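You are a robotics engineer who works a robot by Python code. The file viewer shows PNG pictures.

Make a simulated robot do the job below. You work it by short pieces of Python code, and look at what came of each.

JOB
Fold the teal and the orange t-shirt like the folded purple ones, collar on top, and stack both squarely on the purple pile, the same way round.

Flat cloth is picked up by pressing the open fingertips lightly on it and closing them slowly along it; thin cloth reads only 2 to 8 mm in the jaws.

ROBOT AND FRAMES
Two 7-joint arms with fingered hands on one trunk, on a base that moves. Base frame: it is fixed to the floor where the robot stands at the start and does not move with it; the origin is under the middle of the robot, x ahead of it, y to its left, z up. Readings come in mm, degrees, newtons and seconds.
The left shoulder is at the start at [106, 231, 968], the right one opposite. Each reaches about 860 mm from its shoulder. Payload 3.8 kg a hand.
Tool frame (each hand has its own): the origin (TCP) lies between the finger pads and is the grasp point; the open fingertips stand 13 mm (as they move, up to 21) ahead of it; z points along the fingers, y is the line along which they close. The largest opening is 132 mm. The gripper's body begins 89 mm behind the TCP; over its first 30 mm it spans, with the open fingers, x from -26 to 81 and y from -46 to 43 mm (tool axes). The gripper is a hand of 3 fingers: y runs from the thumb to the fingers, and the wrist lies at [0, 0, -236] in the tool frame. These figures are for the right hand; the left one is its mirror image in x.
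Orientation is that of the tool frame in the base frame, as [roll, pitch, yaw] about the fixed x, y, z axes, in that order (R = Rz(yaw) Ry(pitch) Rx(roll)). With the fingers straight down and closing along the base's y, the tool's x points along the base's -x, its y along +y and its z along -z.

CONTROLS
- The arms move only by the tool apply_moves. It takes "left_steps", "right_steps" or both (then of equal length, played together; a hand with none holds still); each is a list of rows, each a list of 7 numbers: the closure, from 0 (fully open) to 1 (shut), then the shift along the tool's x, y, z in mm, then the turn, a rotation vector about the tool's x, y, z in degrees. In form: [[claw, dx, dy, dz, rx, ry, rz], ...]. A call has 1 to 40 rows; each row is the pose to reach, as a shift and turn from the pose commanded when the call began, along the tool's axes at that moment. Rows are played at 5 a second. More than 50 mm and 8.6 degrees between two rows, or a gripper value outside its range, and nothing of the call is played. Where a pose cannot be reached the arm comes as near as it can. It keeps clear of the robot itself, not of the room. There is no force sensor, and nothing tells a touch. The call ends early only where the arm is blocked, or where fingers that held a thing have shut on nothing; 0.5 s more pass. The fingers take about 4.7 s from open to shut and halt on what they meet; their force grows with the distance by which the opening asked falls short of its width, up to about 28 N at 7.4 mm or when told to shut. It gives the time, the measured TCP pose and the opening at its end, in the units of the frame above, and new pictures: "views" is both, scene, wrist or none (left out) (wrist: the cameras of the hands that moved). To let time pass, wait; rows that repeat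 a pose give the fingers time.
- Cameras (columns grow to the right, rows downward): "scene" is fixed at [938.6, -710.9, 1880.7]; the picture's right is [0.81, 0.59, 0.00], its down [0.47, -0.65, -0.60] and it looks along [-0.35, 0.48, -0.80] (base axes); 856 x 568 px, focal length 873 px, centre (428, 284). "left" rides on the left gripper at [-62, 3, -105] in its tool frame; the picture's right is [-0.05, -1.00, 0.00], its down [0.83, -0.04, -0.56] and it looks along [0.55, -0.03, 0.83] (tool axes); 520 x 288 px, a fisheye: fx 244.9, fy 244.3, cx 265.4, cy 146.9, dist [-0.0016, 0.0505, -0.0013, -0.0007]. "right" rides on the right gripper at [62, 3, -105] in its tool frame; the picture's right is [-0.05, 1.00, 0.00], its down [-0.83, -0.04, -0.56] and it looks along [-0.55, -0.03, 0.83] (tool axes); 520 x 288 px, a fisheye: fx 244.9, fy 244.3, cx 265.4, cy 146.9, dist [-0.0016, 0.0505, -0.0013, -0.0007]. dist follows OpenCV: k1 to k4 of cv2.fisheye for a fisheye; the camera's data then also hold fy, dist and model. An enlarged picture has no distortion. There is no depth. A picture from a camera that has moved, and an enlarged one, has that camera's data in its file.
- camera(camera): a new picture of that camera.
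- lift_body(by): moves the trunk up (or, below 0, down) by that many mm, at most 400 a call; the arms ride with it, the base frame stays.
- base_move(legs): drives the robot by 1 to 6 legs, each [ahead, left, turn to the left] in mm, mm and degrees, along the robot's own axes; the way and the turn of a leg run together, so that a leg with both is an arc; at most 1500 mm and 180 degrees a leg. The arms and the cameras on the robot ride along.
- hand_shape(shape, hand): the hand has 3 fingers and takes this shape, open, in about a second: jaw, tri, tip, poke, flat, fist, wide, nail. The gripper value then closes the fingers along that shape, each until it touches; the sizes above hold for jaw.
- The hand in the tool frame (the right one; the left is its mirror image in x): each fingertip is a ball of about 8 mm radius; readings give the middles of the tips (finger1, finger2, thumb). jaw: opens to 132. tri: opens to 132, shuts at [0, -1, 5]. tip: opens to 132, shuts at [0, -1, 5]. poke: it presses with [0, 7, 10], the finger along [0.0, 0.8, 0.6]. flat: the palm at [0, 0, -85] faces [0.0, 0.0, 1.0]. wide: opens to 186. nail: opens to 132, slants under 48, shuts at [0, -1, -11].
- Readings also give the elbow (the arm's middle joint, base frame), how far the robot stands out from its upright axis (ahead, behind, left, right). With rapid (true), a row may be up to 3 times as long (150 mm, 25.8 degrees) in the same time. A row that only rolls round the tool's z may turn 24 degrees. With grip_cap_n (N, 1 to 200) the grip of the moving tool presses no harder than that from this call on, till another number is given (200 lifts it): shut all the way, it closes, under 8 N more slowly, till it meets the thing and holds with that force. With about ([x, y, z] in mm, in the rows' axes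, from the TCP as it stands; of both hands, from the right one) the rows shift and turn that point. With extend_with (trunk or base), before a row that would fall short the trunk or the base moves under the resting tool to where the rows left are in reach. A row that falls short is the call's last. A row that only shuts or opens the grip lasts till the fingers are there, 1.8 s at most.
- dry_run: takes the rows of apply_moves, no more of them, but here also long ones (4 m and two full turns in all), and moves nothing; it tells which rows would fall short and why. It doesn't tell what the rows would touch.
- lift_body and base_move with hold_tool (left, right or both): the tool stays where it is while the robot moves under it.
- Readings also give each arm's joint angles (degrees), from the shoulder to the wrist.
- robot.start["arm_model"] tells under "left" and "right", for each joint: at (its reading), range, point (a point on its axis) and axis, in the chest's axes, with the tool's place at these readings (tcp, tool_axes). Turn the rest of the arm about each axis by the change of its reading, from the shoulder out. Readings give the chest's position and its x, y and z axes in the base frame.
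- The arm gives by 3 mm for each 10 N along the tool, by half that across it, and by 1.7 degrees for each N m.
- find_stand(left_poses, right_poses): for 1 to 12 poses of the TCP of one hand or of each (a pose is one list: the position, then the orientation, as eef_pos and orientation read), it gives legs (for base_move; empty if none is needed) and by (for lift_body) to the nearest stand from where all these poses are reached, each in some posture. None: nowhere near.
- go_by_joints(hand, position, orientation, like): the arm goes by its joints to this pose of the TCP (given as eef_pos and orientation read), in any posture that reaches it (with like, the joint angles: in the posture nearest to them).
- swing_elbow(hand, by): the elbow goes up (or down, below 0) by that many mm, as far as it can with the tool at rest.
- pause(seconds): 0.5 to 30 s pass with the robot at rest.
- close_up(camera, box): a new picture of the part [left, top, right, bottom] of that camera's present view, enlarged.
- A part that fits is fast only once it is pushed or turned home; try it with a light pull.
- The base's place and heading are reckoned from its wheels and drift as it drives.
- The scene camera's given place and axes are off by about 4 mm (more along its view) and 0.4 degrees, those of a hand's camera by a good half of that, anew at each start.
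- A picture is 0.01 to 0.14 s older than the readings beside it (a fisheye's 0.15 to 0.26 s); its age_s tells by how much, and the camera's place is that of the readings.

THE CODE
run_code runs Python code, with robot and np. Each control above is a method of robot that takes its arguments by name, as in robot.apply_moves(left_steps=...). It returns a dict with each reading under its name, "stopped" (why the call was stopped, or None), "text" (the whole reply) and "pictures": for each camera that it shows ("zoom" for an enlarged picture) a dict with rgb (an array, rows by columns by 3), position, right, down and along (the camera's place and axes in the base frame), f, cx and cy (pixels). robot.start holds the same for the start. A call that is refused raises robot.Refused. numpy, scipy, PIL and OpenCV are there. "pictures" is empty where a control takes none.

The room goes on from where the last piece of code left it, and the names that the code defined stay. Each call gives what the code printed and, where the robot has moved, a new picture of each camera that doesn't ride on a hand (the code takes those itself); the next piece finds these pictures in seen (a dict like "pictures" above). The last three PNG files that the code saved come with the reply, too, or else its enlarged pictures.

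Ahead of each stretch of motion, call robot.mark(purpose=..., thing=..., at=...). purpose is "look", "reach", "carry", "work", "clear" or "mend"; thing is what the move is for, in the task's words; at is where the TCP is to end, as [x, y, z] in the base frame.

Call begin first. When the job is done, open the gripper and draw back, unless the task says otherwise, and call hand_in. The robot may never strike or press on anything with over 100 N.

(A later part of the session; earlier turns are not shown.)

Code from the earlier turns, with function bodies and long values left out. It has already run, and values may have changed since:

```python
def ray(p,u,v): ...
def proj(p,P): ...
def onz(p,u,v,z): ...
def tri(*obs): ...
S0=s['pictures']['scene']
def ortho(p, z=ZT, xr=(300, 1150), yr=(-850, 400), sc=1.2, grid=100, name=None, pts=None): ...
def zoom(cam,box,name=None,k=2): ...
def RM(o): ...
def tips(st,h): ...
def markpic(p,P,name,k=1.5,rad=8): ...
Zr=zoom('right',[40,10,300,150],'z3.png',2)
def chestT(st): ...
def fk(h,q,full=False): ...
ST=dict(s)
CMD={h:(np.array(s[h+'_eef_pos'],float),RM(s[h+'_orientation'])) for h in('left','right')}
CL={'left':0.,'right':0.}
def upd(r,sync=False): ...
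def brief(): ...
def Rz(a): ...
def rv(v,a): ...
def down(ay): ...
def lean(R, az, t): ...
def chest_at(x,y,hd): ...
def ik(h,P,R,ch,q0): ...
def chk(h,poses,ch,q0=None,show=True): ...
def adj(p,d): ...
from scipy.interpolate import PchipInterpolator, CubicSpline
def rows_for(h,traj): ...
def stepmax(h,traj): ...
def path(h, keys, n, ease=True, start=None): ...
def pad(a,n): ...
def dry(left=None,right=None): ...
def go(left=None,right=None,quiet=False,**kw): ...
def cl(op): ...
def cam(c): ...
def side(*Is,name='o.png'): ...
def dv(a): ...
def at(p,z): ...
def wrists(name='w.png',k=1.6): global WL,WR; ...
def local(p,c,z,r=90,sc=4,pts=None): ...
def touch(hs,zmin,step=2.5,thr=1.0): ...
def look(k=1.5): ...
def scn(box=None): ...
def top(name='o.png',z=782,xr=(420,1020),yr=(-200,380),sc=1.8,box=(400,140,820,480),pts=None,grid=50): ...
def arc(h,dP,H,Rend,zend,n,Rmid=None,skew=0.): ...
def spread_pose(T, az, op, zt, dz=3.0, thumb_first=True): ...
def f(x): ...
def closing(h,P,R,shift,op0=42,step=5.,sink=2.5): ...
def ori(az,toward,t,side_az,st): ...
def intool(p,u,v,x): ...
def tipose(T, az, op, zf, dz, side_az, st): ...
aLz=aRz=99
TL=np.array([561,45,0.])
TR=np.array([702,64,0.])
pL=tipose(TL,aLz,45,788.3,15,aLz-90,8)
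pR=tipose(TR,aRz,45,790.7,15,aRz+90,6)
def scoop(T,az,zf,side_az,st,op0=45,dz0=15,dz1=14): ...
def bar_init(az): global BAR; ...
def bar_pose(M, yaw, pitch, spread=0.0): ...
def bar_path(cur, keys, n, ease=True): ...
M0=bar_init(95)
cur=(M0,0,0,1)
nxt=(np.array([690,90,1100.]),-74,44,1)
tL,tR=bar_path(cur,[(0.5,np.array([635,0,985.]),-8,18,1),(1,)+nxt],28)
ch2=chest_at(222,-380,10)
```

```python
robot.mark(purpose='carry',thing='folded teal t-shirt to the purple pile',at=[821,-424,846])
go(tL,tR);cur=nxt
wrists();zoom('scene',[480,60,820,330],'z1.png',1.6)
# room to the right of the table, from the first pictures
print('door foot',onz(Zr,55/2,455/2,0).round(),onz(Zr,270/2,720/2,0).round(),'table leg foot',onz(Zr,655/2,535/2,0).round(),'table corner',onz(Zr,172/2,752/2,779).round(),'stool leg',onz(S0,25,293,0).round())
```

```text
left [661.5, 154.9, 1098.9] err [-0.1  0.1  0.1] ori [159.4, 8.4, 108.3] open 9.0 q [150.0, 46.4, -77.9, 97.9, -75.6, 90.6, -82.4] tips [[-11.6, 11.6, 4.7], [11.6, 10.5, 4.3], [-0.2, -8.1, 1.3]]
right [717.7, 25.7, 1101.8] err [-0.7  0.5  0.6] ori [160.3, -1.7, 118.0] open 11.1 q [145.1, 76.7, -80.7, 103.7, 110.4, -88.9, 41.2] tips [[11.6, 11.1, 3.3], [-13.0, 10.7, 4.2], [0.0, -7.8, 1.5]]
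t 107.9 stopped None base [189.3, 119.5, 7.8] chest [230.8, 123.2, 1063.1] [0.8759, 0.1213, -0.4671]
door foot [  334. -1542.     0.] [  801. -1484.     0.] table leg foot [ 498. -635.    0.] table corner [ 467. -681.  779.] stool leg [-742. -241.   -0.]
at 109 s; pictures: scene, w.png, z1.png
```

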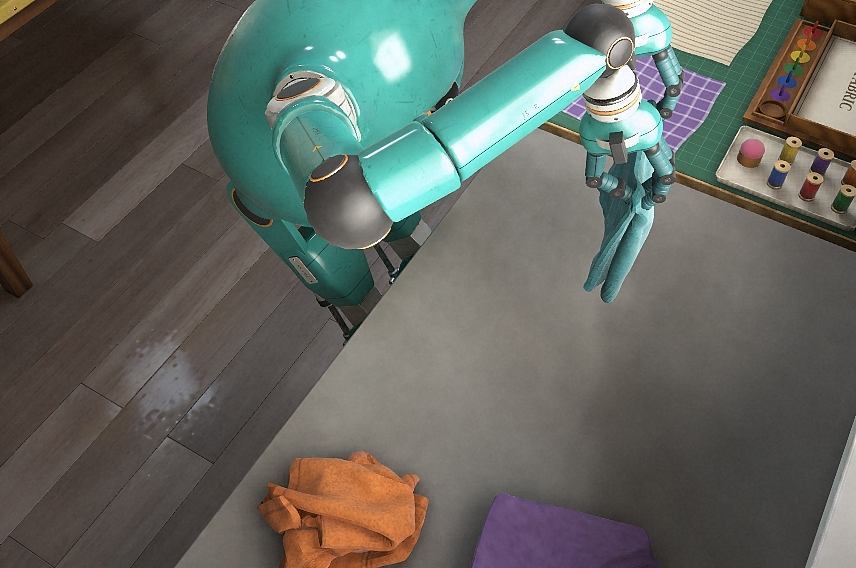

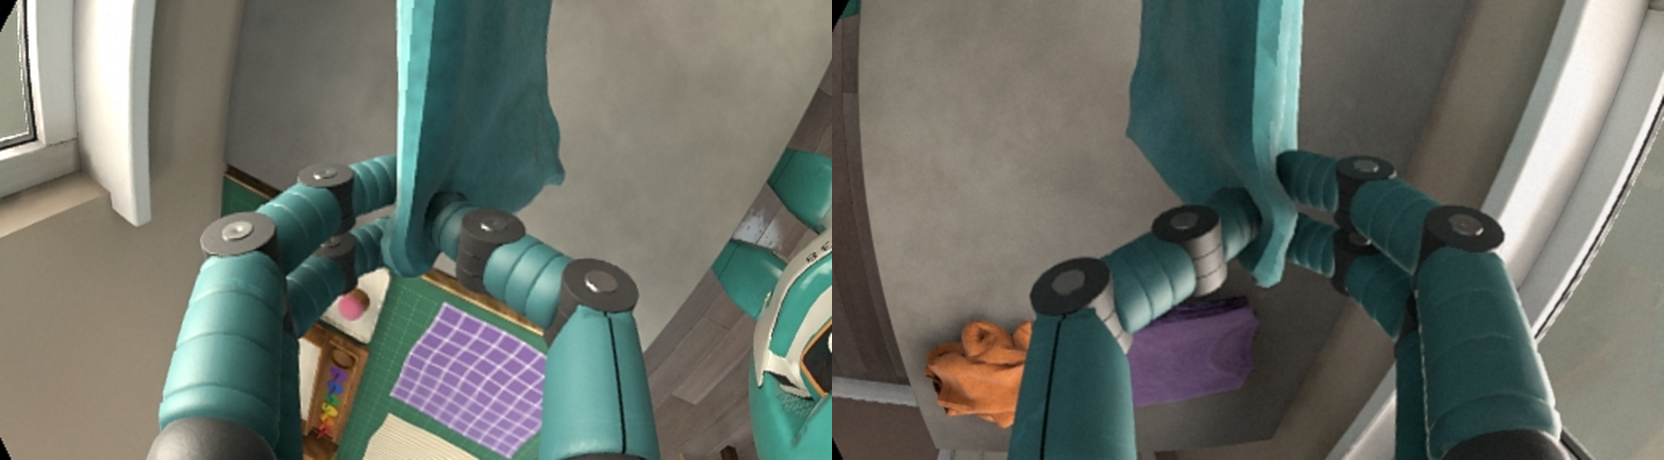

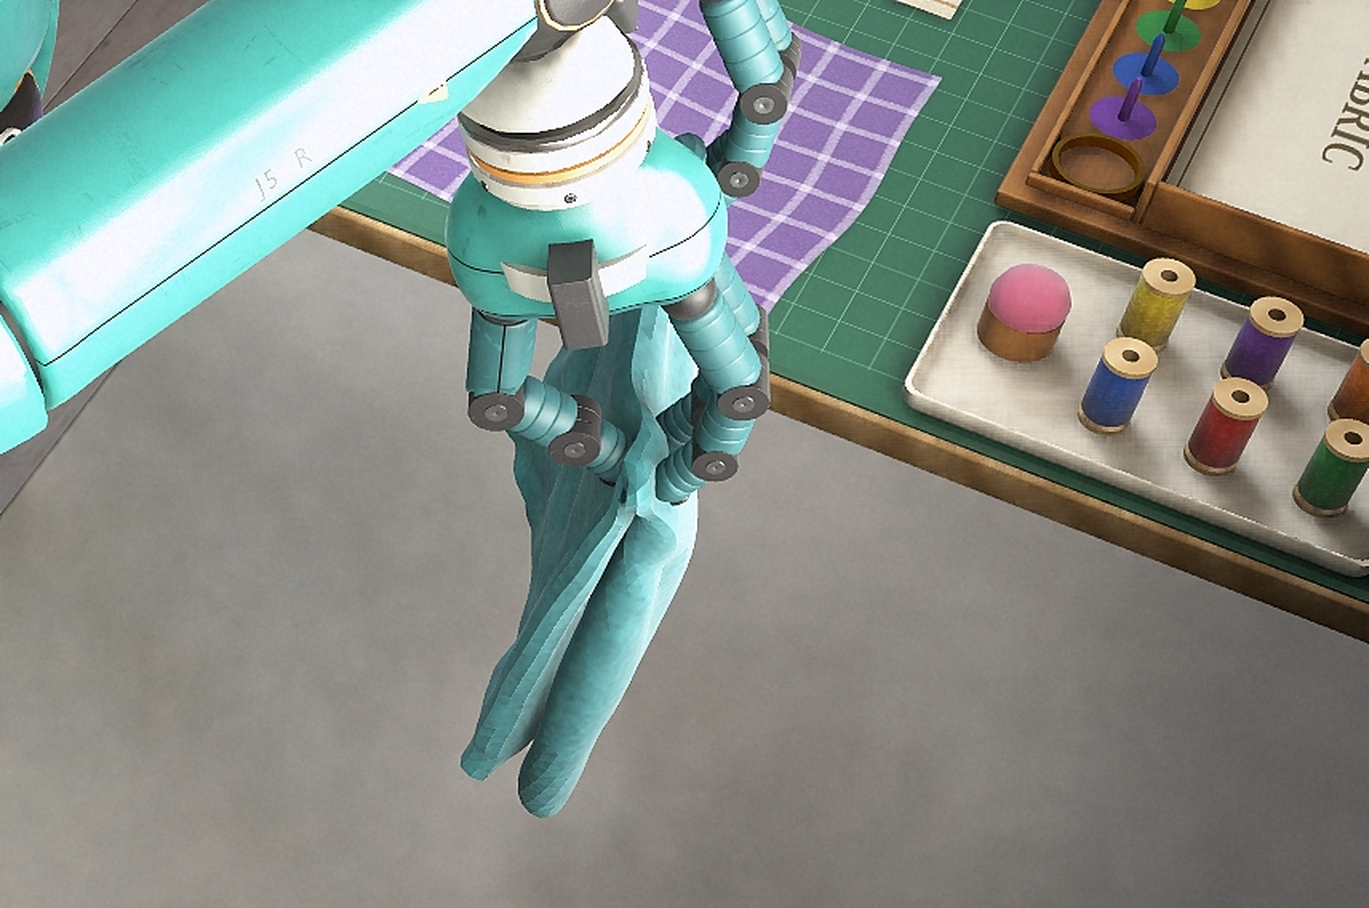

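```python
def drive(x,y,hd,**kw):
    x0,y0,h0=ST['robot x, y, heading'];d=Rz(-(h0+hd)/2)@np.array([x-x0,y-y0,0.])
    old={h:(CMD[h][0].copy(),CMD[h][1].copy()) for h in CMD}
    r=upd(robot.base_move(legs=[[float(d[0]),float(d[1]),float(hd-h0)]],**kw))
    x1,y1,h1=ST['robot x, y, heading']
    if r['stopped'] or kw: upd(r,True)
    else:
        for h in CMD: CMD[h]=(np.array([x1,y1,0])+Rz(h1-h0)@(old[h][0]-[x0,y0,0]),Rz(h1-h0)@old[h][1])
    brief();return h1-h0
dh=drive(222,-380,10)
cur=((CMD['left'][0]+CMD['right'][0])/2,cur[1]+dh,cur[2],1);print(cur)
wrists()
```

```text
left [695.7, -336.2, 1099.2] err [-0.2  2.7  0.4] ori [159.3, 8.3, 110.4] open 9.0 q [150.0, 46.4, -77.9, 97.9, -75.7, 90.6, -82.7] tips [[-11.6, 11.6, 4.7], [11.6, 10.5, 4.3], [-0.2, -8.1, 1.3]]
right [756.9, -462.9, 1101.8] err [-0.5  3.5  0.6] ori [160.3, -1.8, 120.3] open 11.1 q [145.1, 76.8, -80.7, 103.8, 110.4, -88.9, 41.2] tips [[11.6, 11.1, 3.3], [-13.0, 10.7, 4.2], [0.0, -7.8, 1.5]]
t 114.3 stopped None base [225.2, -391.5, 9.9] chest [266.8, -385.2, 1063.2] [0.8702, 0.1567, -0.4671]
(array([ 726.64471617, -402.63268267, 1100.        ]), -71.9, 44, 1)
at 115 s; pictures: scene, w.png
```

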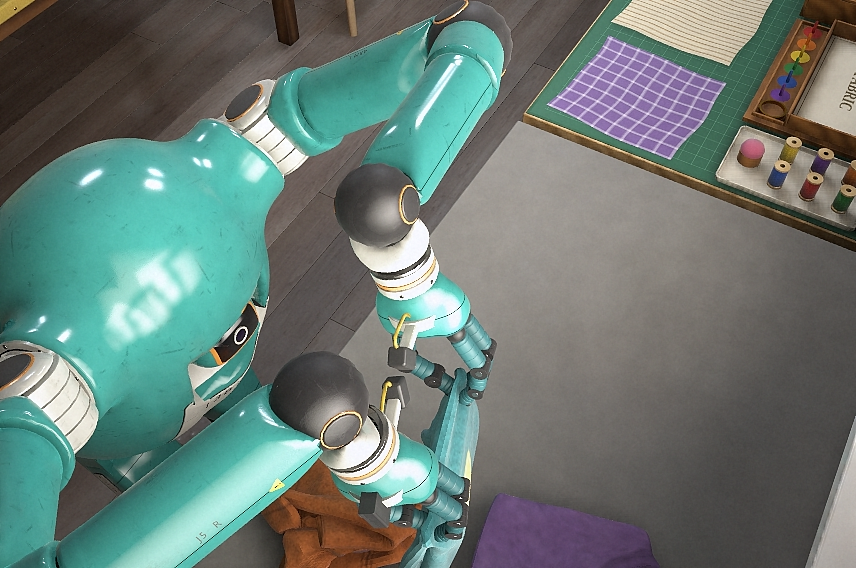

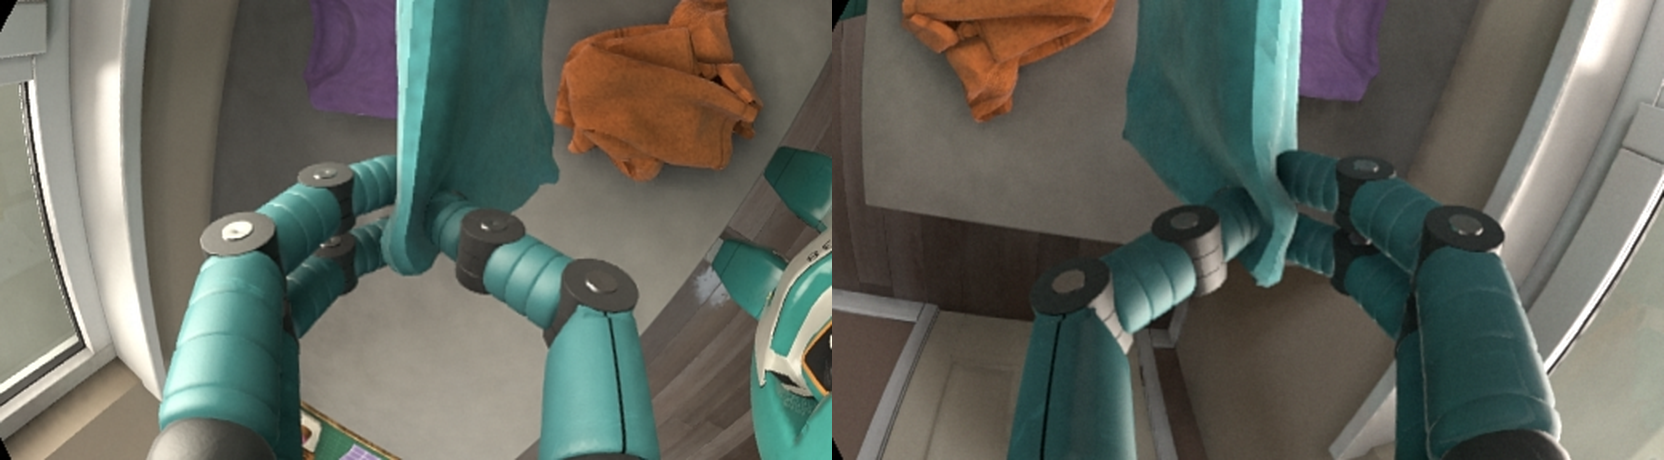

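```python
for h in CMD: CMD[h]=(CMD[h][0]+np.array([-0.2,3.,0]),CMD[h][1])
cur=((CMD['left'][0]+CMD['right'][0])/2,)+cur[1:]
# sill: plane through the scene camera's line, cut by rays of the left camera
o,d1=ray(S0,856,415);_,d2=ray(S0,808,568);nrm=np.cross(d1,d2)
for u,v in[(150/1.6,60/1.6),(145/1.6,200/1.6),(138/1.6,100/1.6),(128/1.6,100/1.6)]:
    ol,dl=ray(WL,u,v);print('sill',(ol+dl*((o-ol)@nrm)/(dl@nrm)).round())
A=zoom('left',[170,0,270,100]);B=zoom('right',[270,0,370,100]);Ps=scn([460,470,680,568])
pts=[(745,-280),(803,-448),(987,-385),(927,-212)]
side(*[ortho(q,815,(720,1020),(-470,-190),1.9,grid=20,pts=pts) for q in(A,B,Ps)])
Ol=zoom('left',[335,0,495,130],'z1.png',1.8);Or=zoom('right',[35,0,185,100],'z2.png',1.8)
```

```text
sill [1085. -238.  937.]
sill [1063.  -53.  941.]
sill [1076. -193.  952.]
sill [1073. -197.  968.]
at 115 s; pictures: o.png, z1.png, z2.png
```

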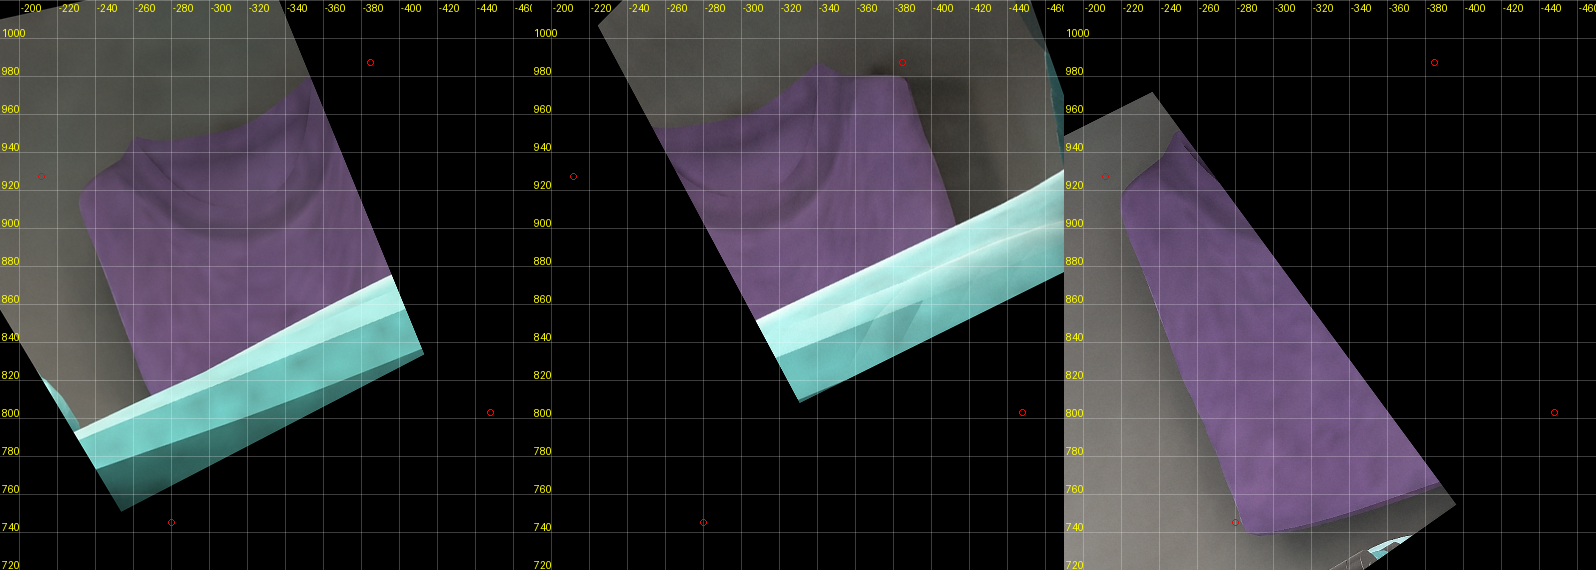

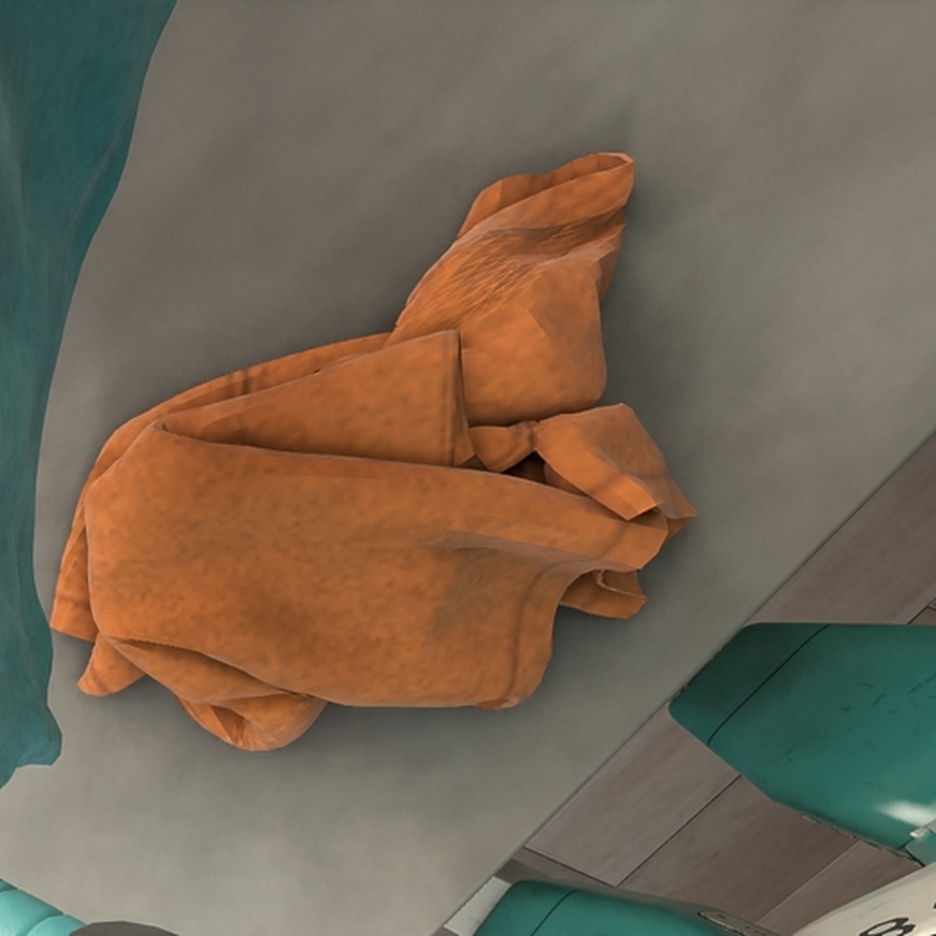

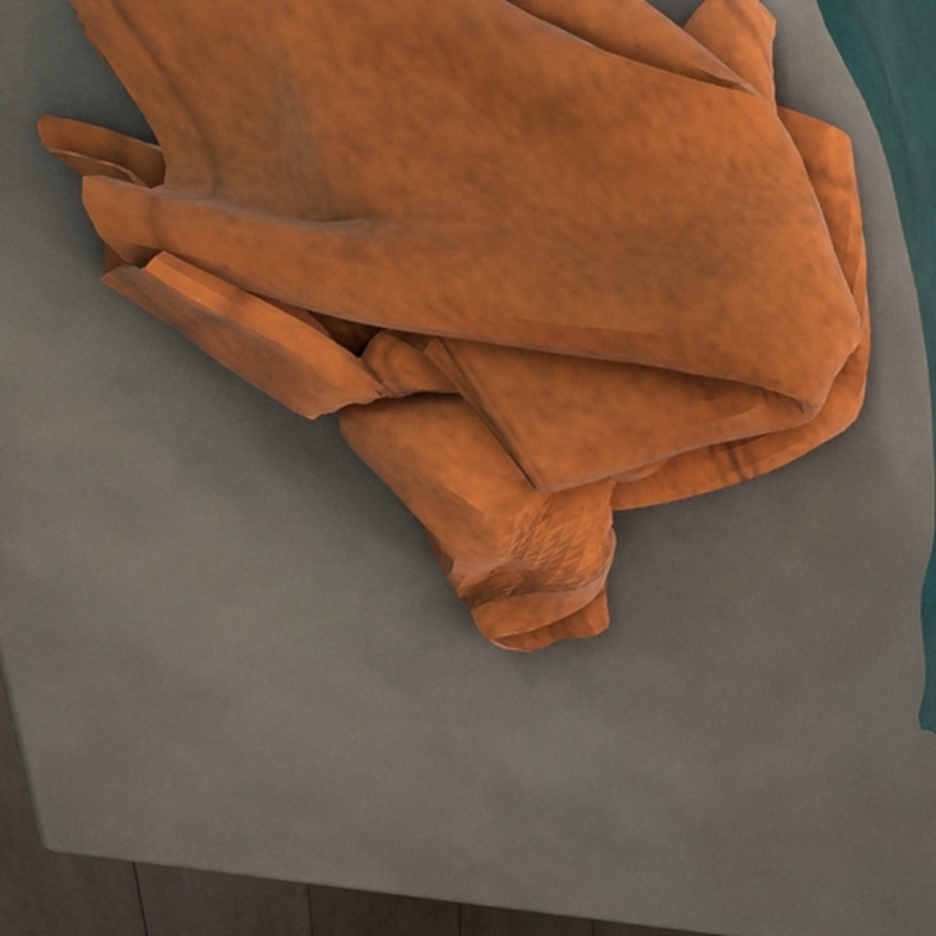

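```python
Nc=np.array([767,-376,0.]);dp=dv(19.7);YAW=-74.8
def SP(s_,z,lat=0.): return at(Nc+dp*s_+dv(109.7)*lat,z)
nxt=(SP(186,1022),YAW,60,1)
tL,tR=bar_path(cur,[(0.7,SP(165,1075),YAW,57,1),(1,)+nxt],16)
dry(tL,tR);go(tL,tR);cur=nxt
wrists();zoom('scene',[460,330,800,568],'z1.png',1.6)
```

```text
L (np.float64(25.8), np.float64(1.5))
R (np.float64(24.9), np.float64(1.5))
every row is in reach
left fingertips at the last pose, as now bent (base frame): [[929.0, -256.0, 1026.0], [922.0, -233.0, 1024.0], [909.0, -250.0, 1017.0]]
right fingertips at the last pose, as now bent (base frame): [[973.0, -361.0, 1027.0], [984.0, -382.0, 1027.0], [964.0, -380.0, 1018.0]]
left [914.9, -248.1, 1022.6] err [ 0.3 -0.   1.8] ori [143.5, 7.1, 105.2] open 8.8 q [135.5, 42.3, -87.1, 73.5, -100.1, 71.5, -108.2] tips [[-11.6, 11.6, 4.7], [11.6, 10.5, 4.3], [0.0, -7.3, 0.9]]
right [968.9, -375.5, 1024.1] err [-0.7  3.   0.9] ori [144.6, 0.2, 117.4] open 10.5 q [130.9, 54.5, -85.0, 70.7, 90.2, -64.8, 30.7] tips [[11.6, 11.1, 3.3], [-13.0, 10.7, 4.2], [0.0, -7.8, 1.5]]
t 118.8 stopped None base [225.2, -391.6, 9.9] chest [266.9, -385.0, 1063.1] [0.8702, 0.1566, -0.4672]
at 120 s; pictures: scene, w.png, z1.png
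```

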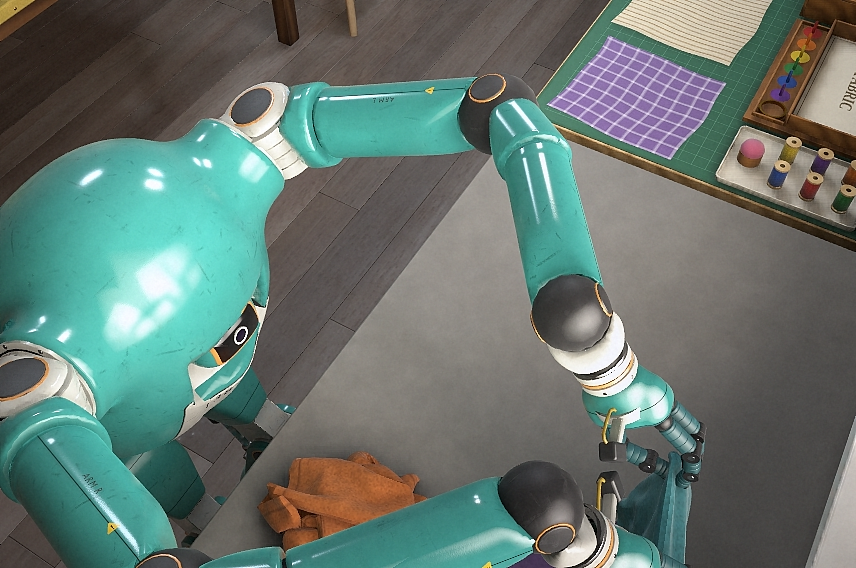

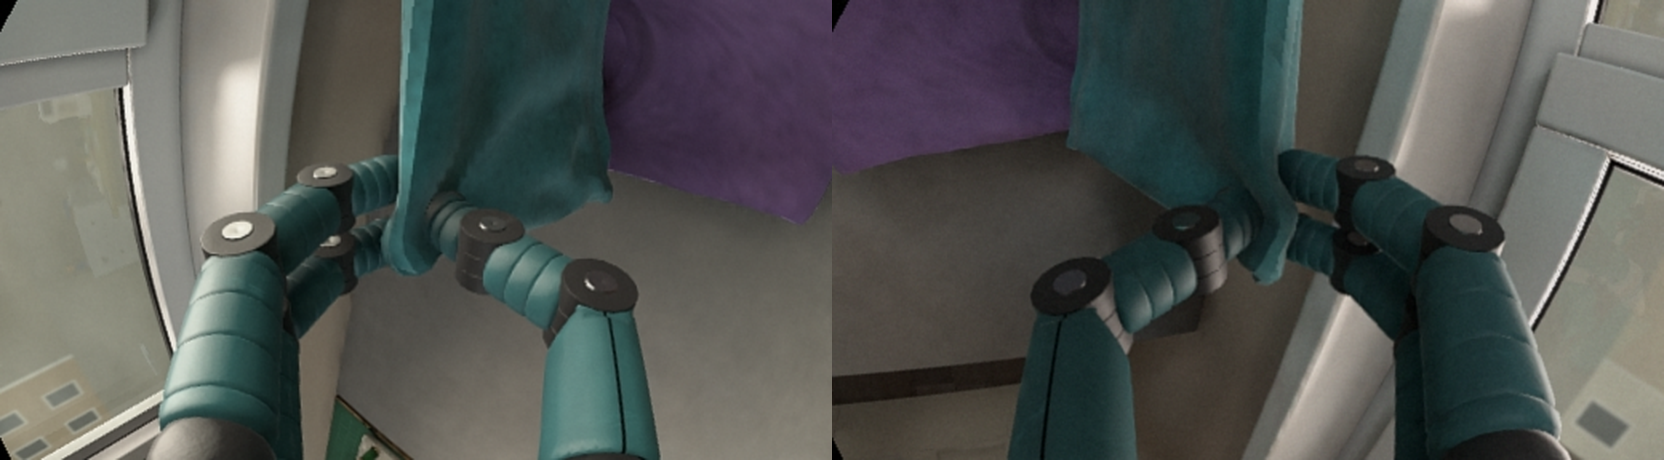

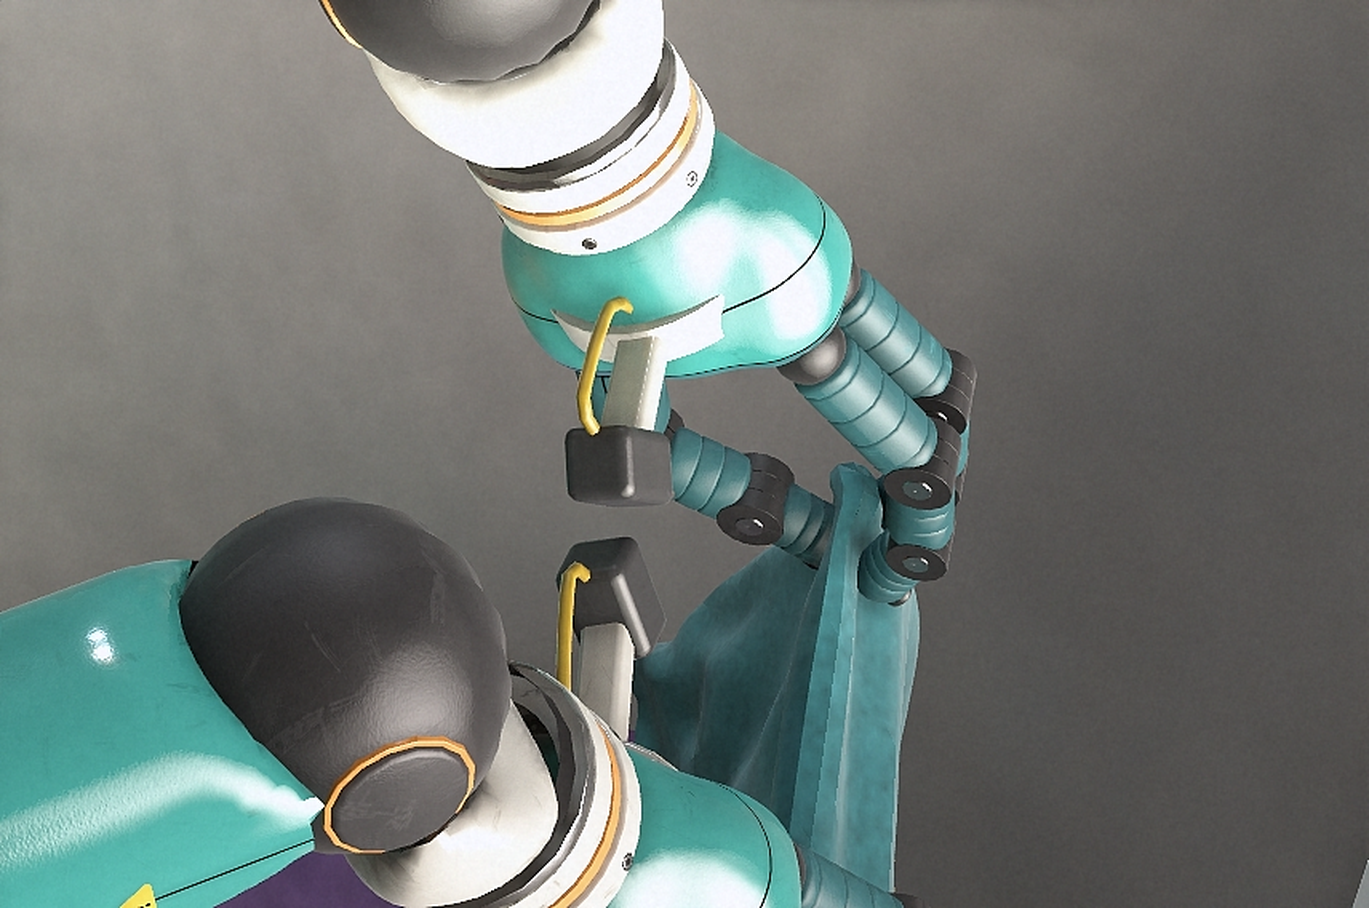

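```python
def SL(P): P=np.array(P,float)-Nc; return round(float(P@dp)),round(float(P@dv(109.7)))
for z in(835,850,865):
    print(z,'L hem corner',SL(onz(WL,610/1.6,195/1.6,z)),'L hem mid',SL(onz(WL,606/1.6,20/1.6,z)),'R hem corner',SL(onz(WR,238/1.6,148/1.6,z)),'R hem mid',SL(onz(WR,248/1.6,10/1.6,z)))
print('pile L edge',[SL(onz(WL,u/1.6,v/1.6,815)) for u,v in[(612,170),(700,192),(805,221)]],'pile R edge',[SL(onz(WR,(u-832)/1.6,v/1.6,815)) for u,v in[(1065,131),(940,150),(840,170)]])
print('tcp',[SL(ST[h+'_eef_pos']) for h in CMD])
```

```text
835 L hem corner (150, 100) L hem mid (174, -20) R hem corner (166, -91) R hem mid (179, 4)
850 L hem corner (149, 96) L hem mid (171, -18) R hem corner (163, -87) R hem mid (176, 3)
865 L hem corner (147, 92) L hem mid (168, -15) R hem corner (161, -83) R hem mid (173, 2)
pile L edge [(155, 86), (87, 84), (7, 81)] pile R edge [(166, -83), (74, -79), (1, -76)]
tcp [(182, 71), (190, -68)]
at 120 s; pictures: none, as the robot has not moved
```

```python
nxt=(SP(110,922),YAW,62,1)
tL,tR=bar_path(cur,[(0.2,SP(212,1010),YAW,61,1),(0.36,SP(204,988),YAW,62,1),(0.62,SP(165,962),YAW,62,1),(1,)+nxt],16,ease=False)
dry(tL,tR);go(tL,tR);cur=nxt
wrists();zoom('scene',[460,370,760,568],'z1.png',1.6)
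```

```text
L (np.float64(13.0), np.float64(0.5))
R (np.float64(13.0), np.float64(0.5))
every row is in reach
left fingertips at the last pose, as now bent (base frame): [[858.0, -281.0, 926.0], [851.0, -258.0, 924.0], [839.0, -274.0, 917.0]]
right fingertips at the last pose, as now bent (base frame): [[902.0, -387.0, 927.0], [913.0, -408.0, 927.0], [892.0, -405.0, 918.0]]
left [844.0, -272.9, 921.8] err [0.9 0.8 1. ] ori [141.0, 7.0, 105.0] open 8.5 q [130.8, 45.5, -93.1, 99.0, -114.9, 69.8, -82.3] tips [[-11.6, 11.6, 4.7], [12.5, 10.7, 5.0], [0.0, -7.3, 0.9]]
right [896.8, -402.4, 924.1] err [-1.3  1.7  0.9] ori [142.5, 0.7, 117.5] open 10.5 q [125.0, 66.5, -91.5, 101.5, 73.2, -55.3, 54.4] tips [[11.6, 11.1, 3.3], [-13.0, 10.7, 4.2], [0.0, -7.8, 1.5]]
t 123.2 stopped None base [225.2, -391.6, 9.9] chest [266.9, -385.1, 1063.1] [0.8701, 0.1566, -0.4672]
at 123 s; pictures: scene, w.png, z1.png
```

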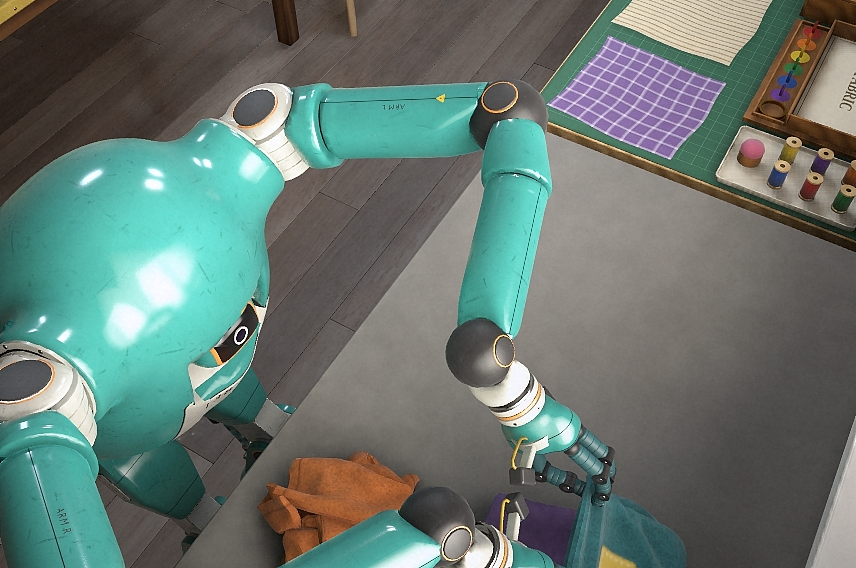

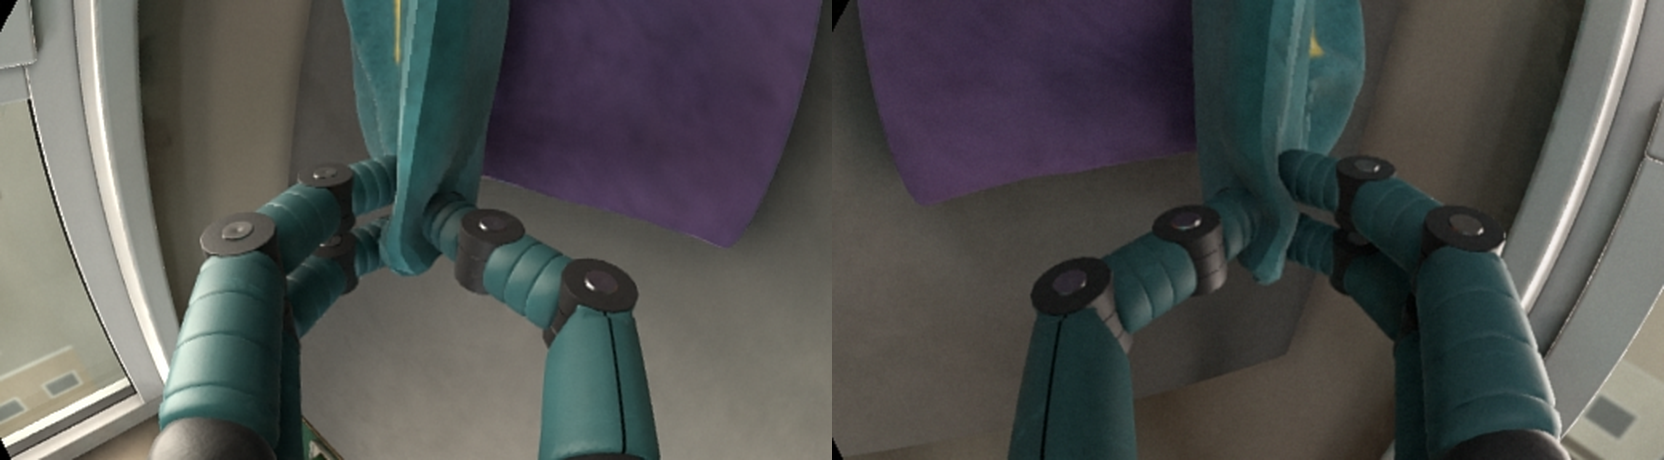

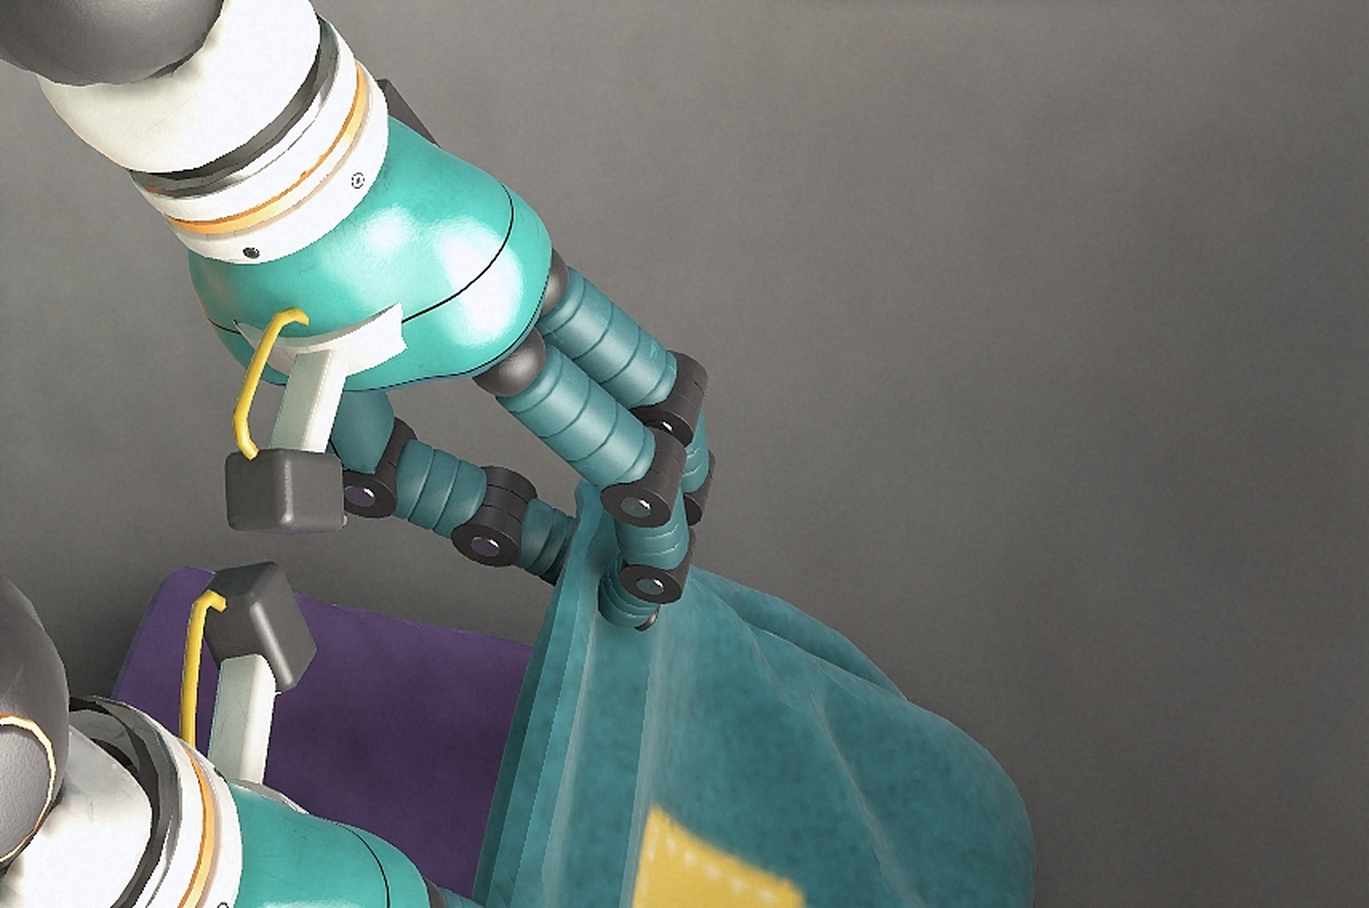

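```python
nxt=(SP(32,846),YAW,63,1)
tL,tR=bar_path(cur,[(0.55,SP(58,888),YAW,63,1),(1,)+nxt],11)
dry(tL,tR);go(tL,tR);cur=nxt
wrists();zoom('scene',[430,400,720,568],'z1.png',1.6)
side(*[ortho(q,825,(700,1040),(-490,-170),1.7,grid=20,pts=[(738,-285),(918,-220),(977,-388),(797,-452)]) for q in(WL,WR,scn([430,400,720,568]))])
```

```text
L (np.float64(12.2), np.float64(0.2))
R (np.float64(12.2), np.float64(0.2))
every row is in reach
left fingertips at the last pose, as now bent (base frame): [[785.0, -307.0, 850.0], [779.0, -284.0, 847.0], [766.0, -301.0, 840.0]]
right fingertips at the last pose, as now bent (base frame): [[828.0, -413.0, 851.0], [839.0, -434.0, 852.0], [819.0, -431.0, 842.0]]
left [771.4, -298.7, 845.8] err [1.8 1.3 1. ] ori [140.0, 7.2, 105.0] open 8.4 q [126.3, 41.8, -97.7, 113.7, -127.5, 75.2, -62.2] tips [[-11.6, 11.6, 4.7], [12.5, 10.7, 5.0], [0.0, -7.3, 0.9]]
right [823.3, -428.3, 848.6] err [-1.3  2.1  1.4] ori [141.5, 0.7, 117.6] open 10.4 q [116.8, 72.6, -94.1, 121.0, 53.2, -55.0, 73.3] tips [[11.6, 11.1, 3.3], [-13.0, 10.7, 4.2], [0.0, -7.8, 1.5]]
t 126.0 stopped None base [225.2, -391.6, 9.9] chest [266.9, -385.0, 1062.7] [0.8699, 0.1565, -0.4677]
at 129 s; pictures: scene, w.png, z1.png, o.png
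```

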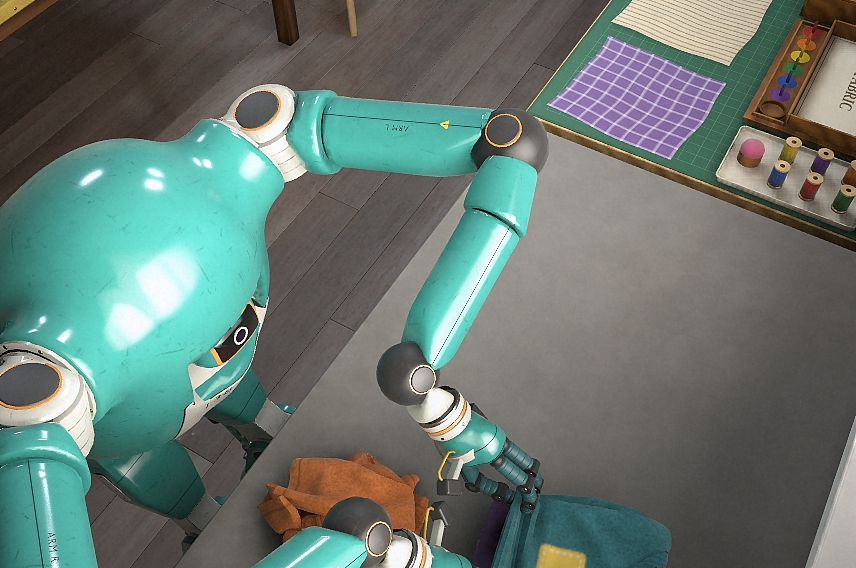

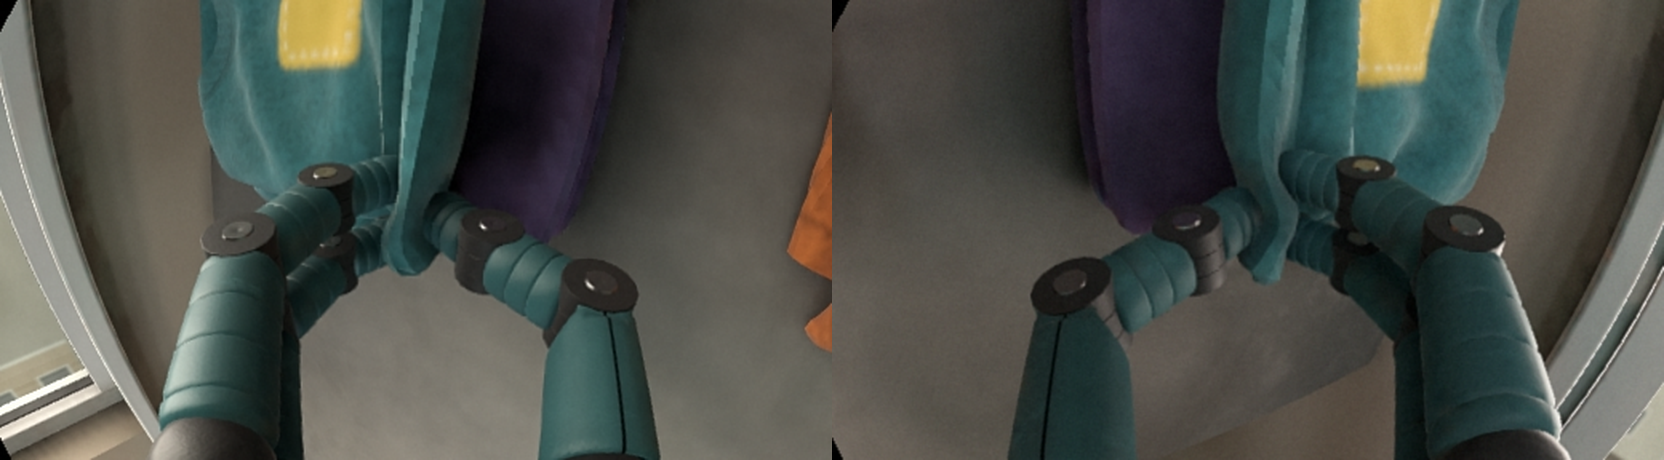

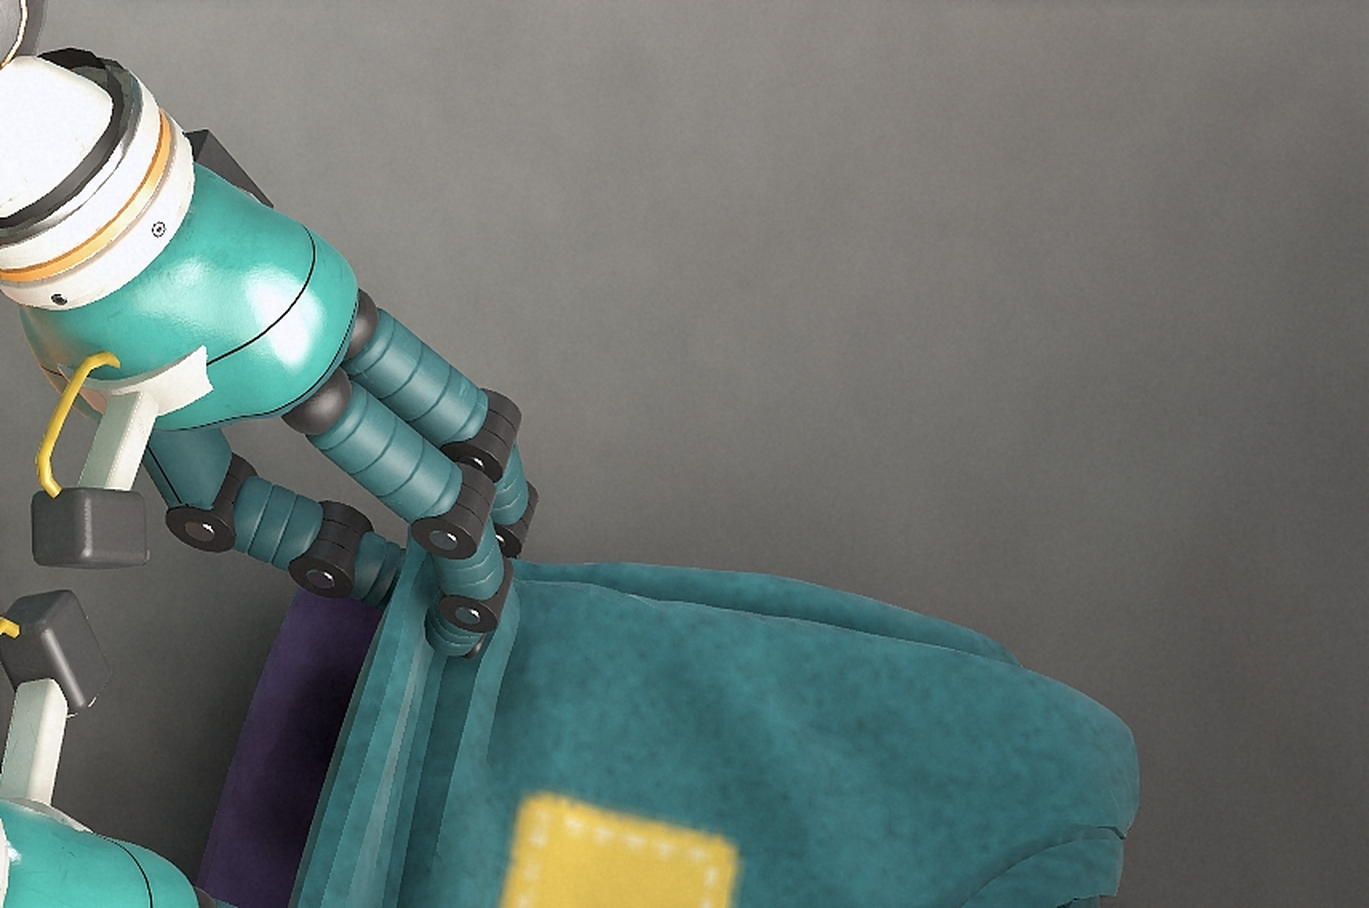

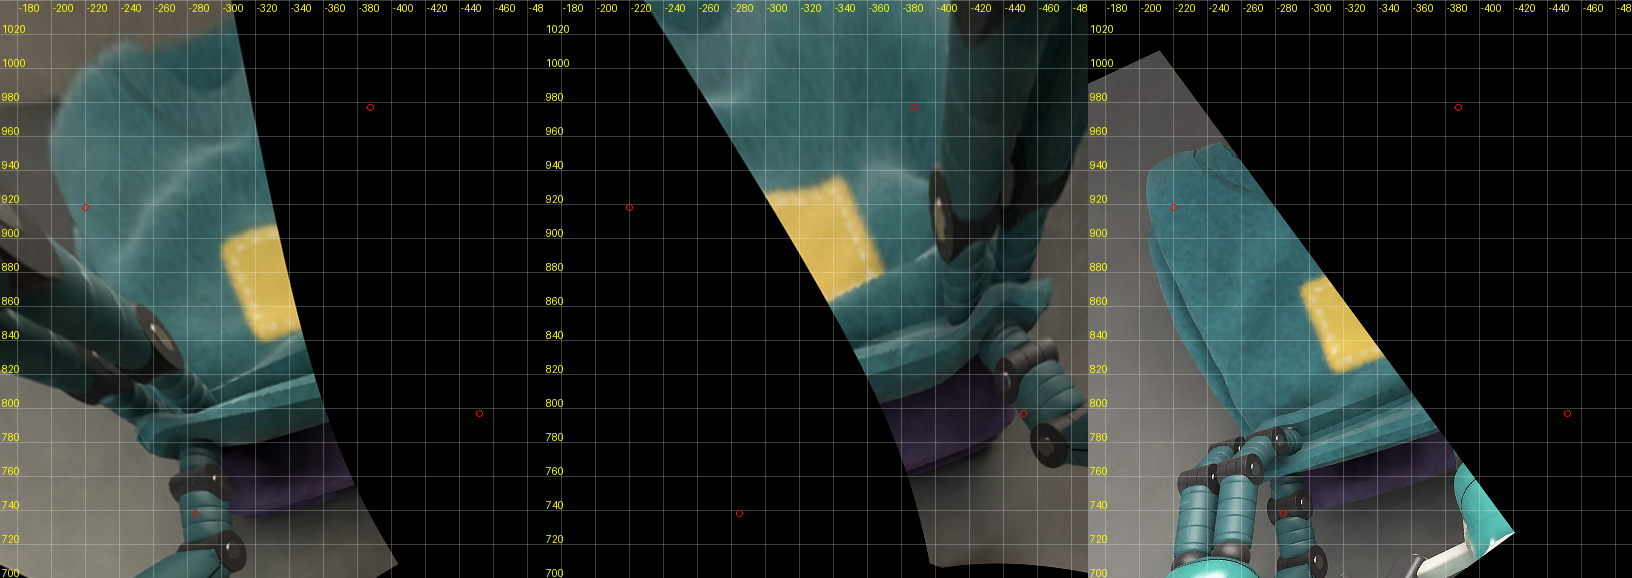

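```python
nxt=(SP(19,-2+839),YAW,64,1)
tL,tR=bar_path(cur,[(1,)+nxt],3);go(tL,tR,quiet=True);cur=nxt;CL['left']=CL['right']=cl(9)
cur=cur[:3]+(cl(9),)
nxt=(SP(-55,930),YAW,50,cl(40))
tL,tR=bar_path(cur,[(0.36,SP(2,846),YAW,62,cl(36)),(0.62,SP(-32,862),YAW,58,cl(40)),(1,)+nxt],15,ease=False)
robot.mark(purpose='clear',thing='teal t-shirt on the pile',at=list(tR[-1][0]))
go(tL,tR);cur=nxt
wrists();zoom('scene',[430,400,720,568],'z1.png',1.6)
side(*[ortho(q,842,(700,1040),(-490,-170),1.7,grid=20,pts=[(738,-285),(918,-220),(977,-388),(797,-452)]) for q in(WL,WR,scn([430,400,720,568]))])
```

```text
left [688.1, -328.8, 929.4] err [0.4 0.5 0.6] ori [153.3, 8.1, 106.8] open 38.2 q [133.9, 45.4, -84.3, 119.8, -101.2, 81.5, -65.5] tips [[-12.0, 28.8, 5.6], [13.0, 28.0, 4.6], [-0.1, -28.4, 5.2]]
right [741.8, -458.7, 932.3] err [-0.9  1.1  1.1] ori [154.1, -0.9, 117.6] open 39.8 q [131.2, 81.4, -90.2, 129.0, 84.8, -67.0, 62.3] tips [[11.8, 27.3, 4.6], [-12.1, 26.6, 4.6], [0.3, -28.6, 4.3]]
t 137.9 stopped None base [225.2, -391.6, 9.9] chest [266.9, -385.1, 1063.0] [0.8701, 0.1566, -0.4673]
at 138 s; pictures: scene, w.png, z1.png, o.png
```

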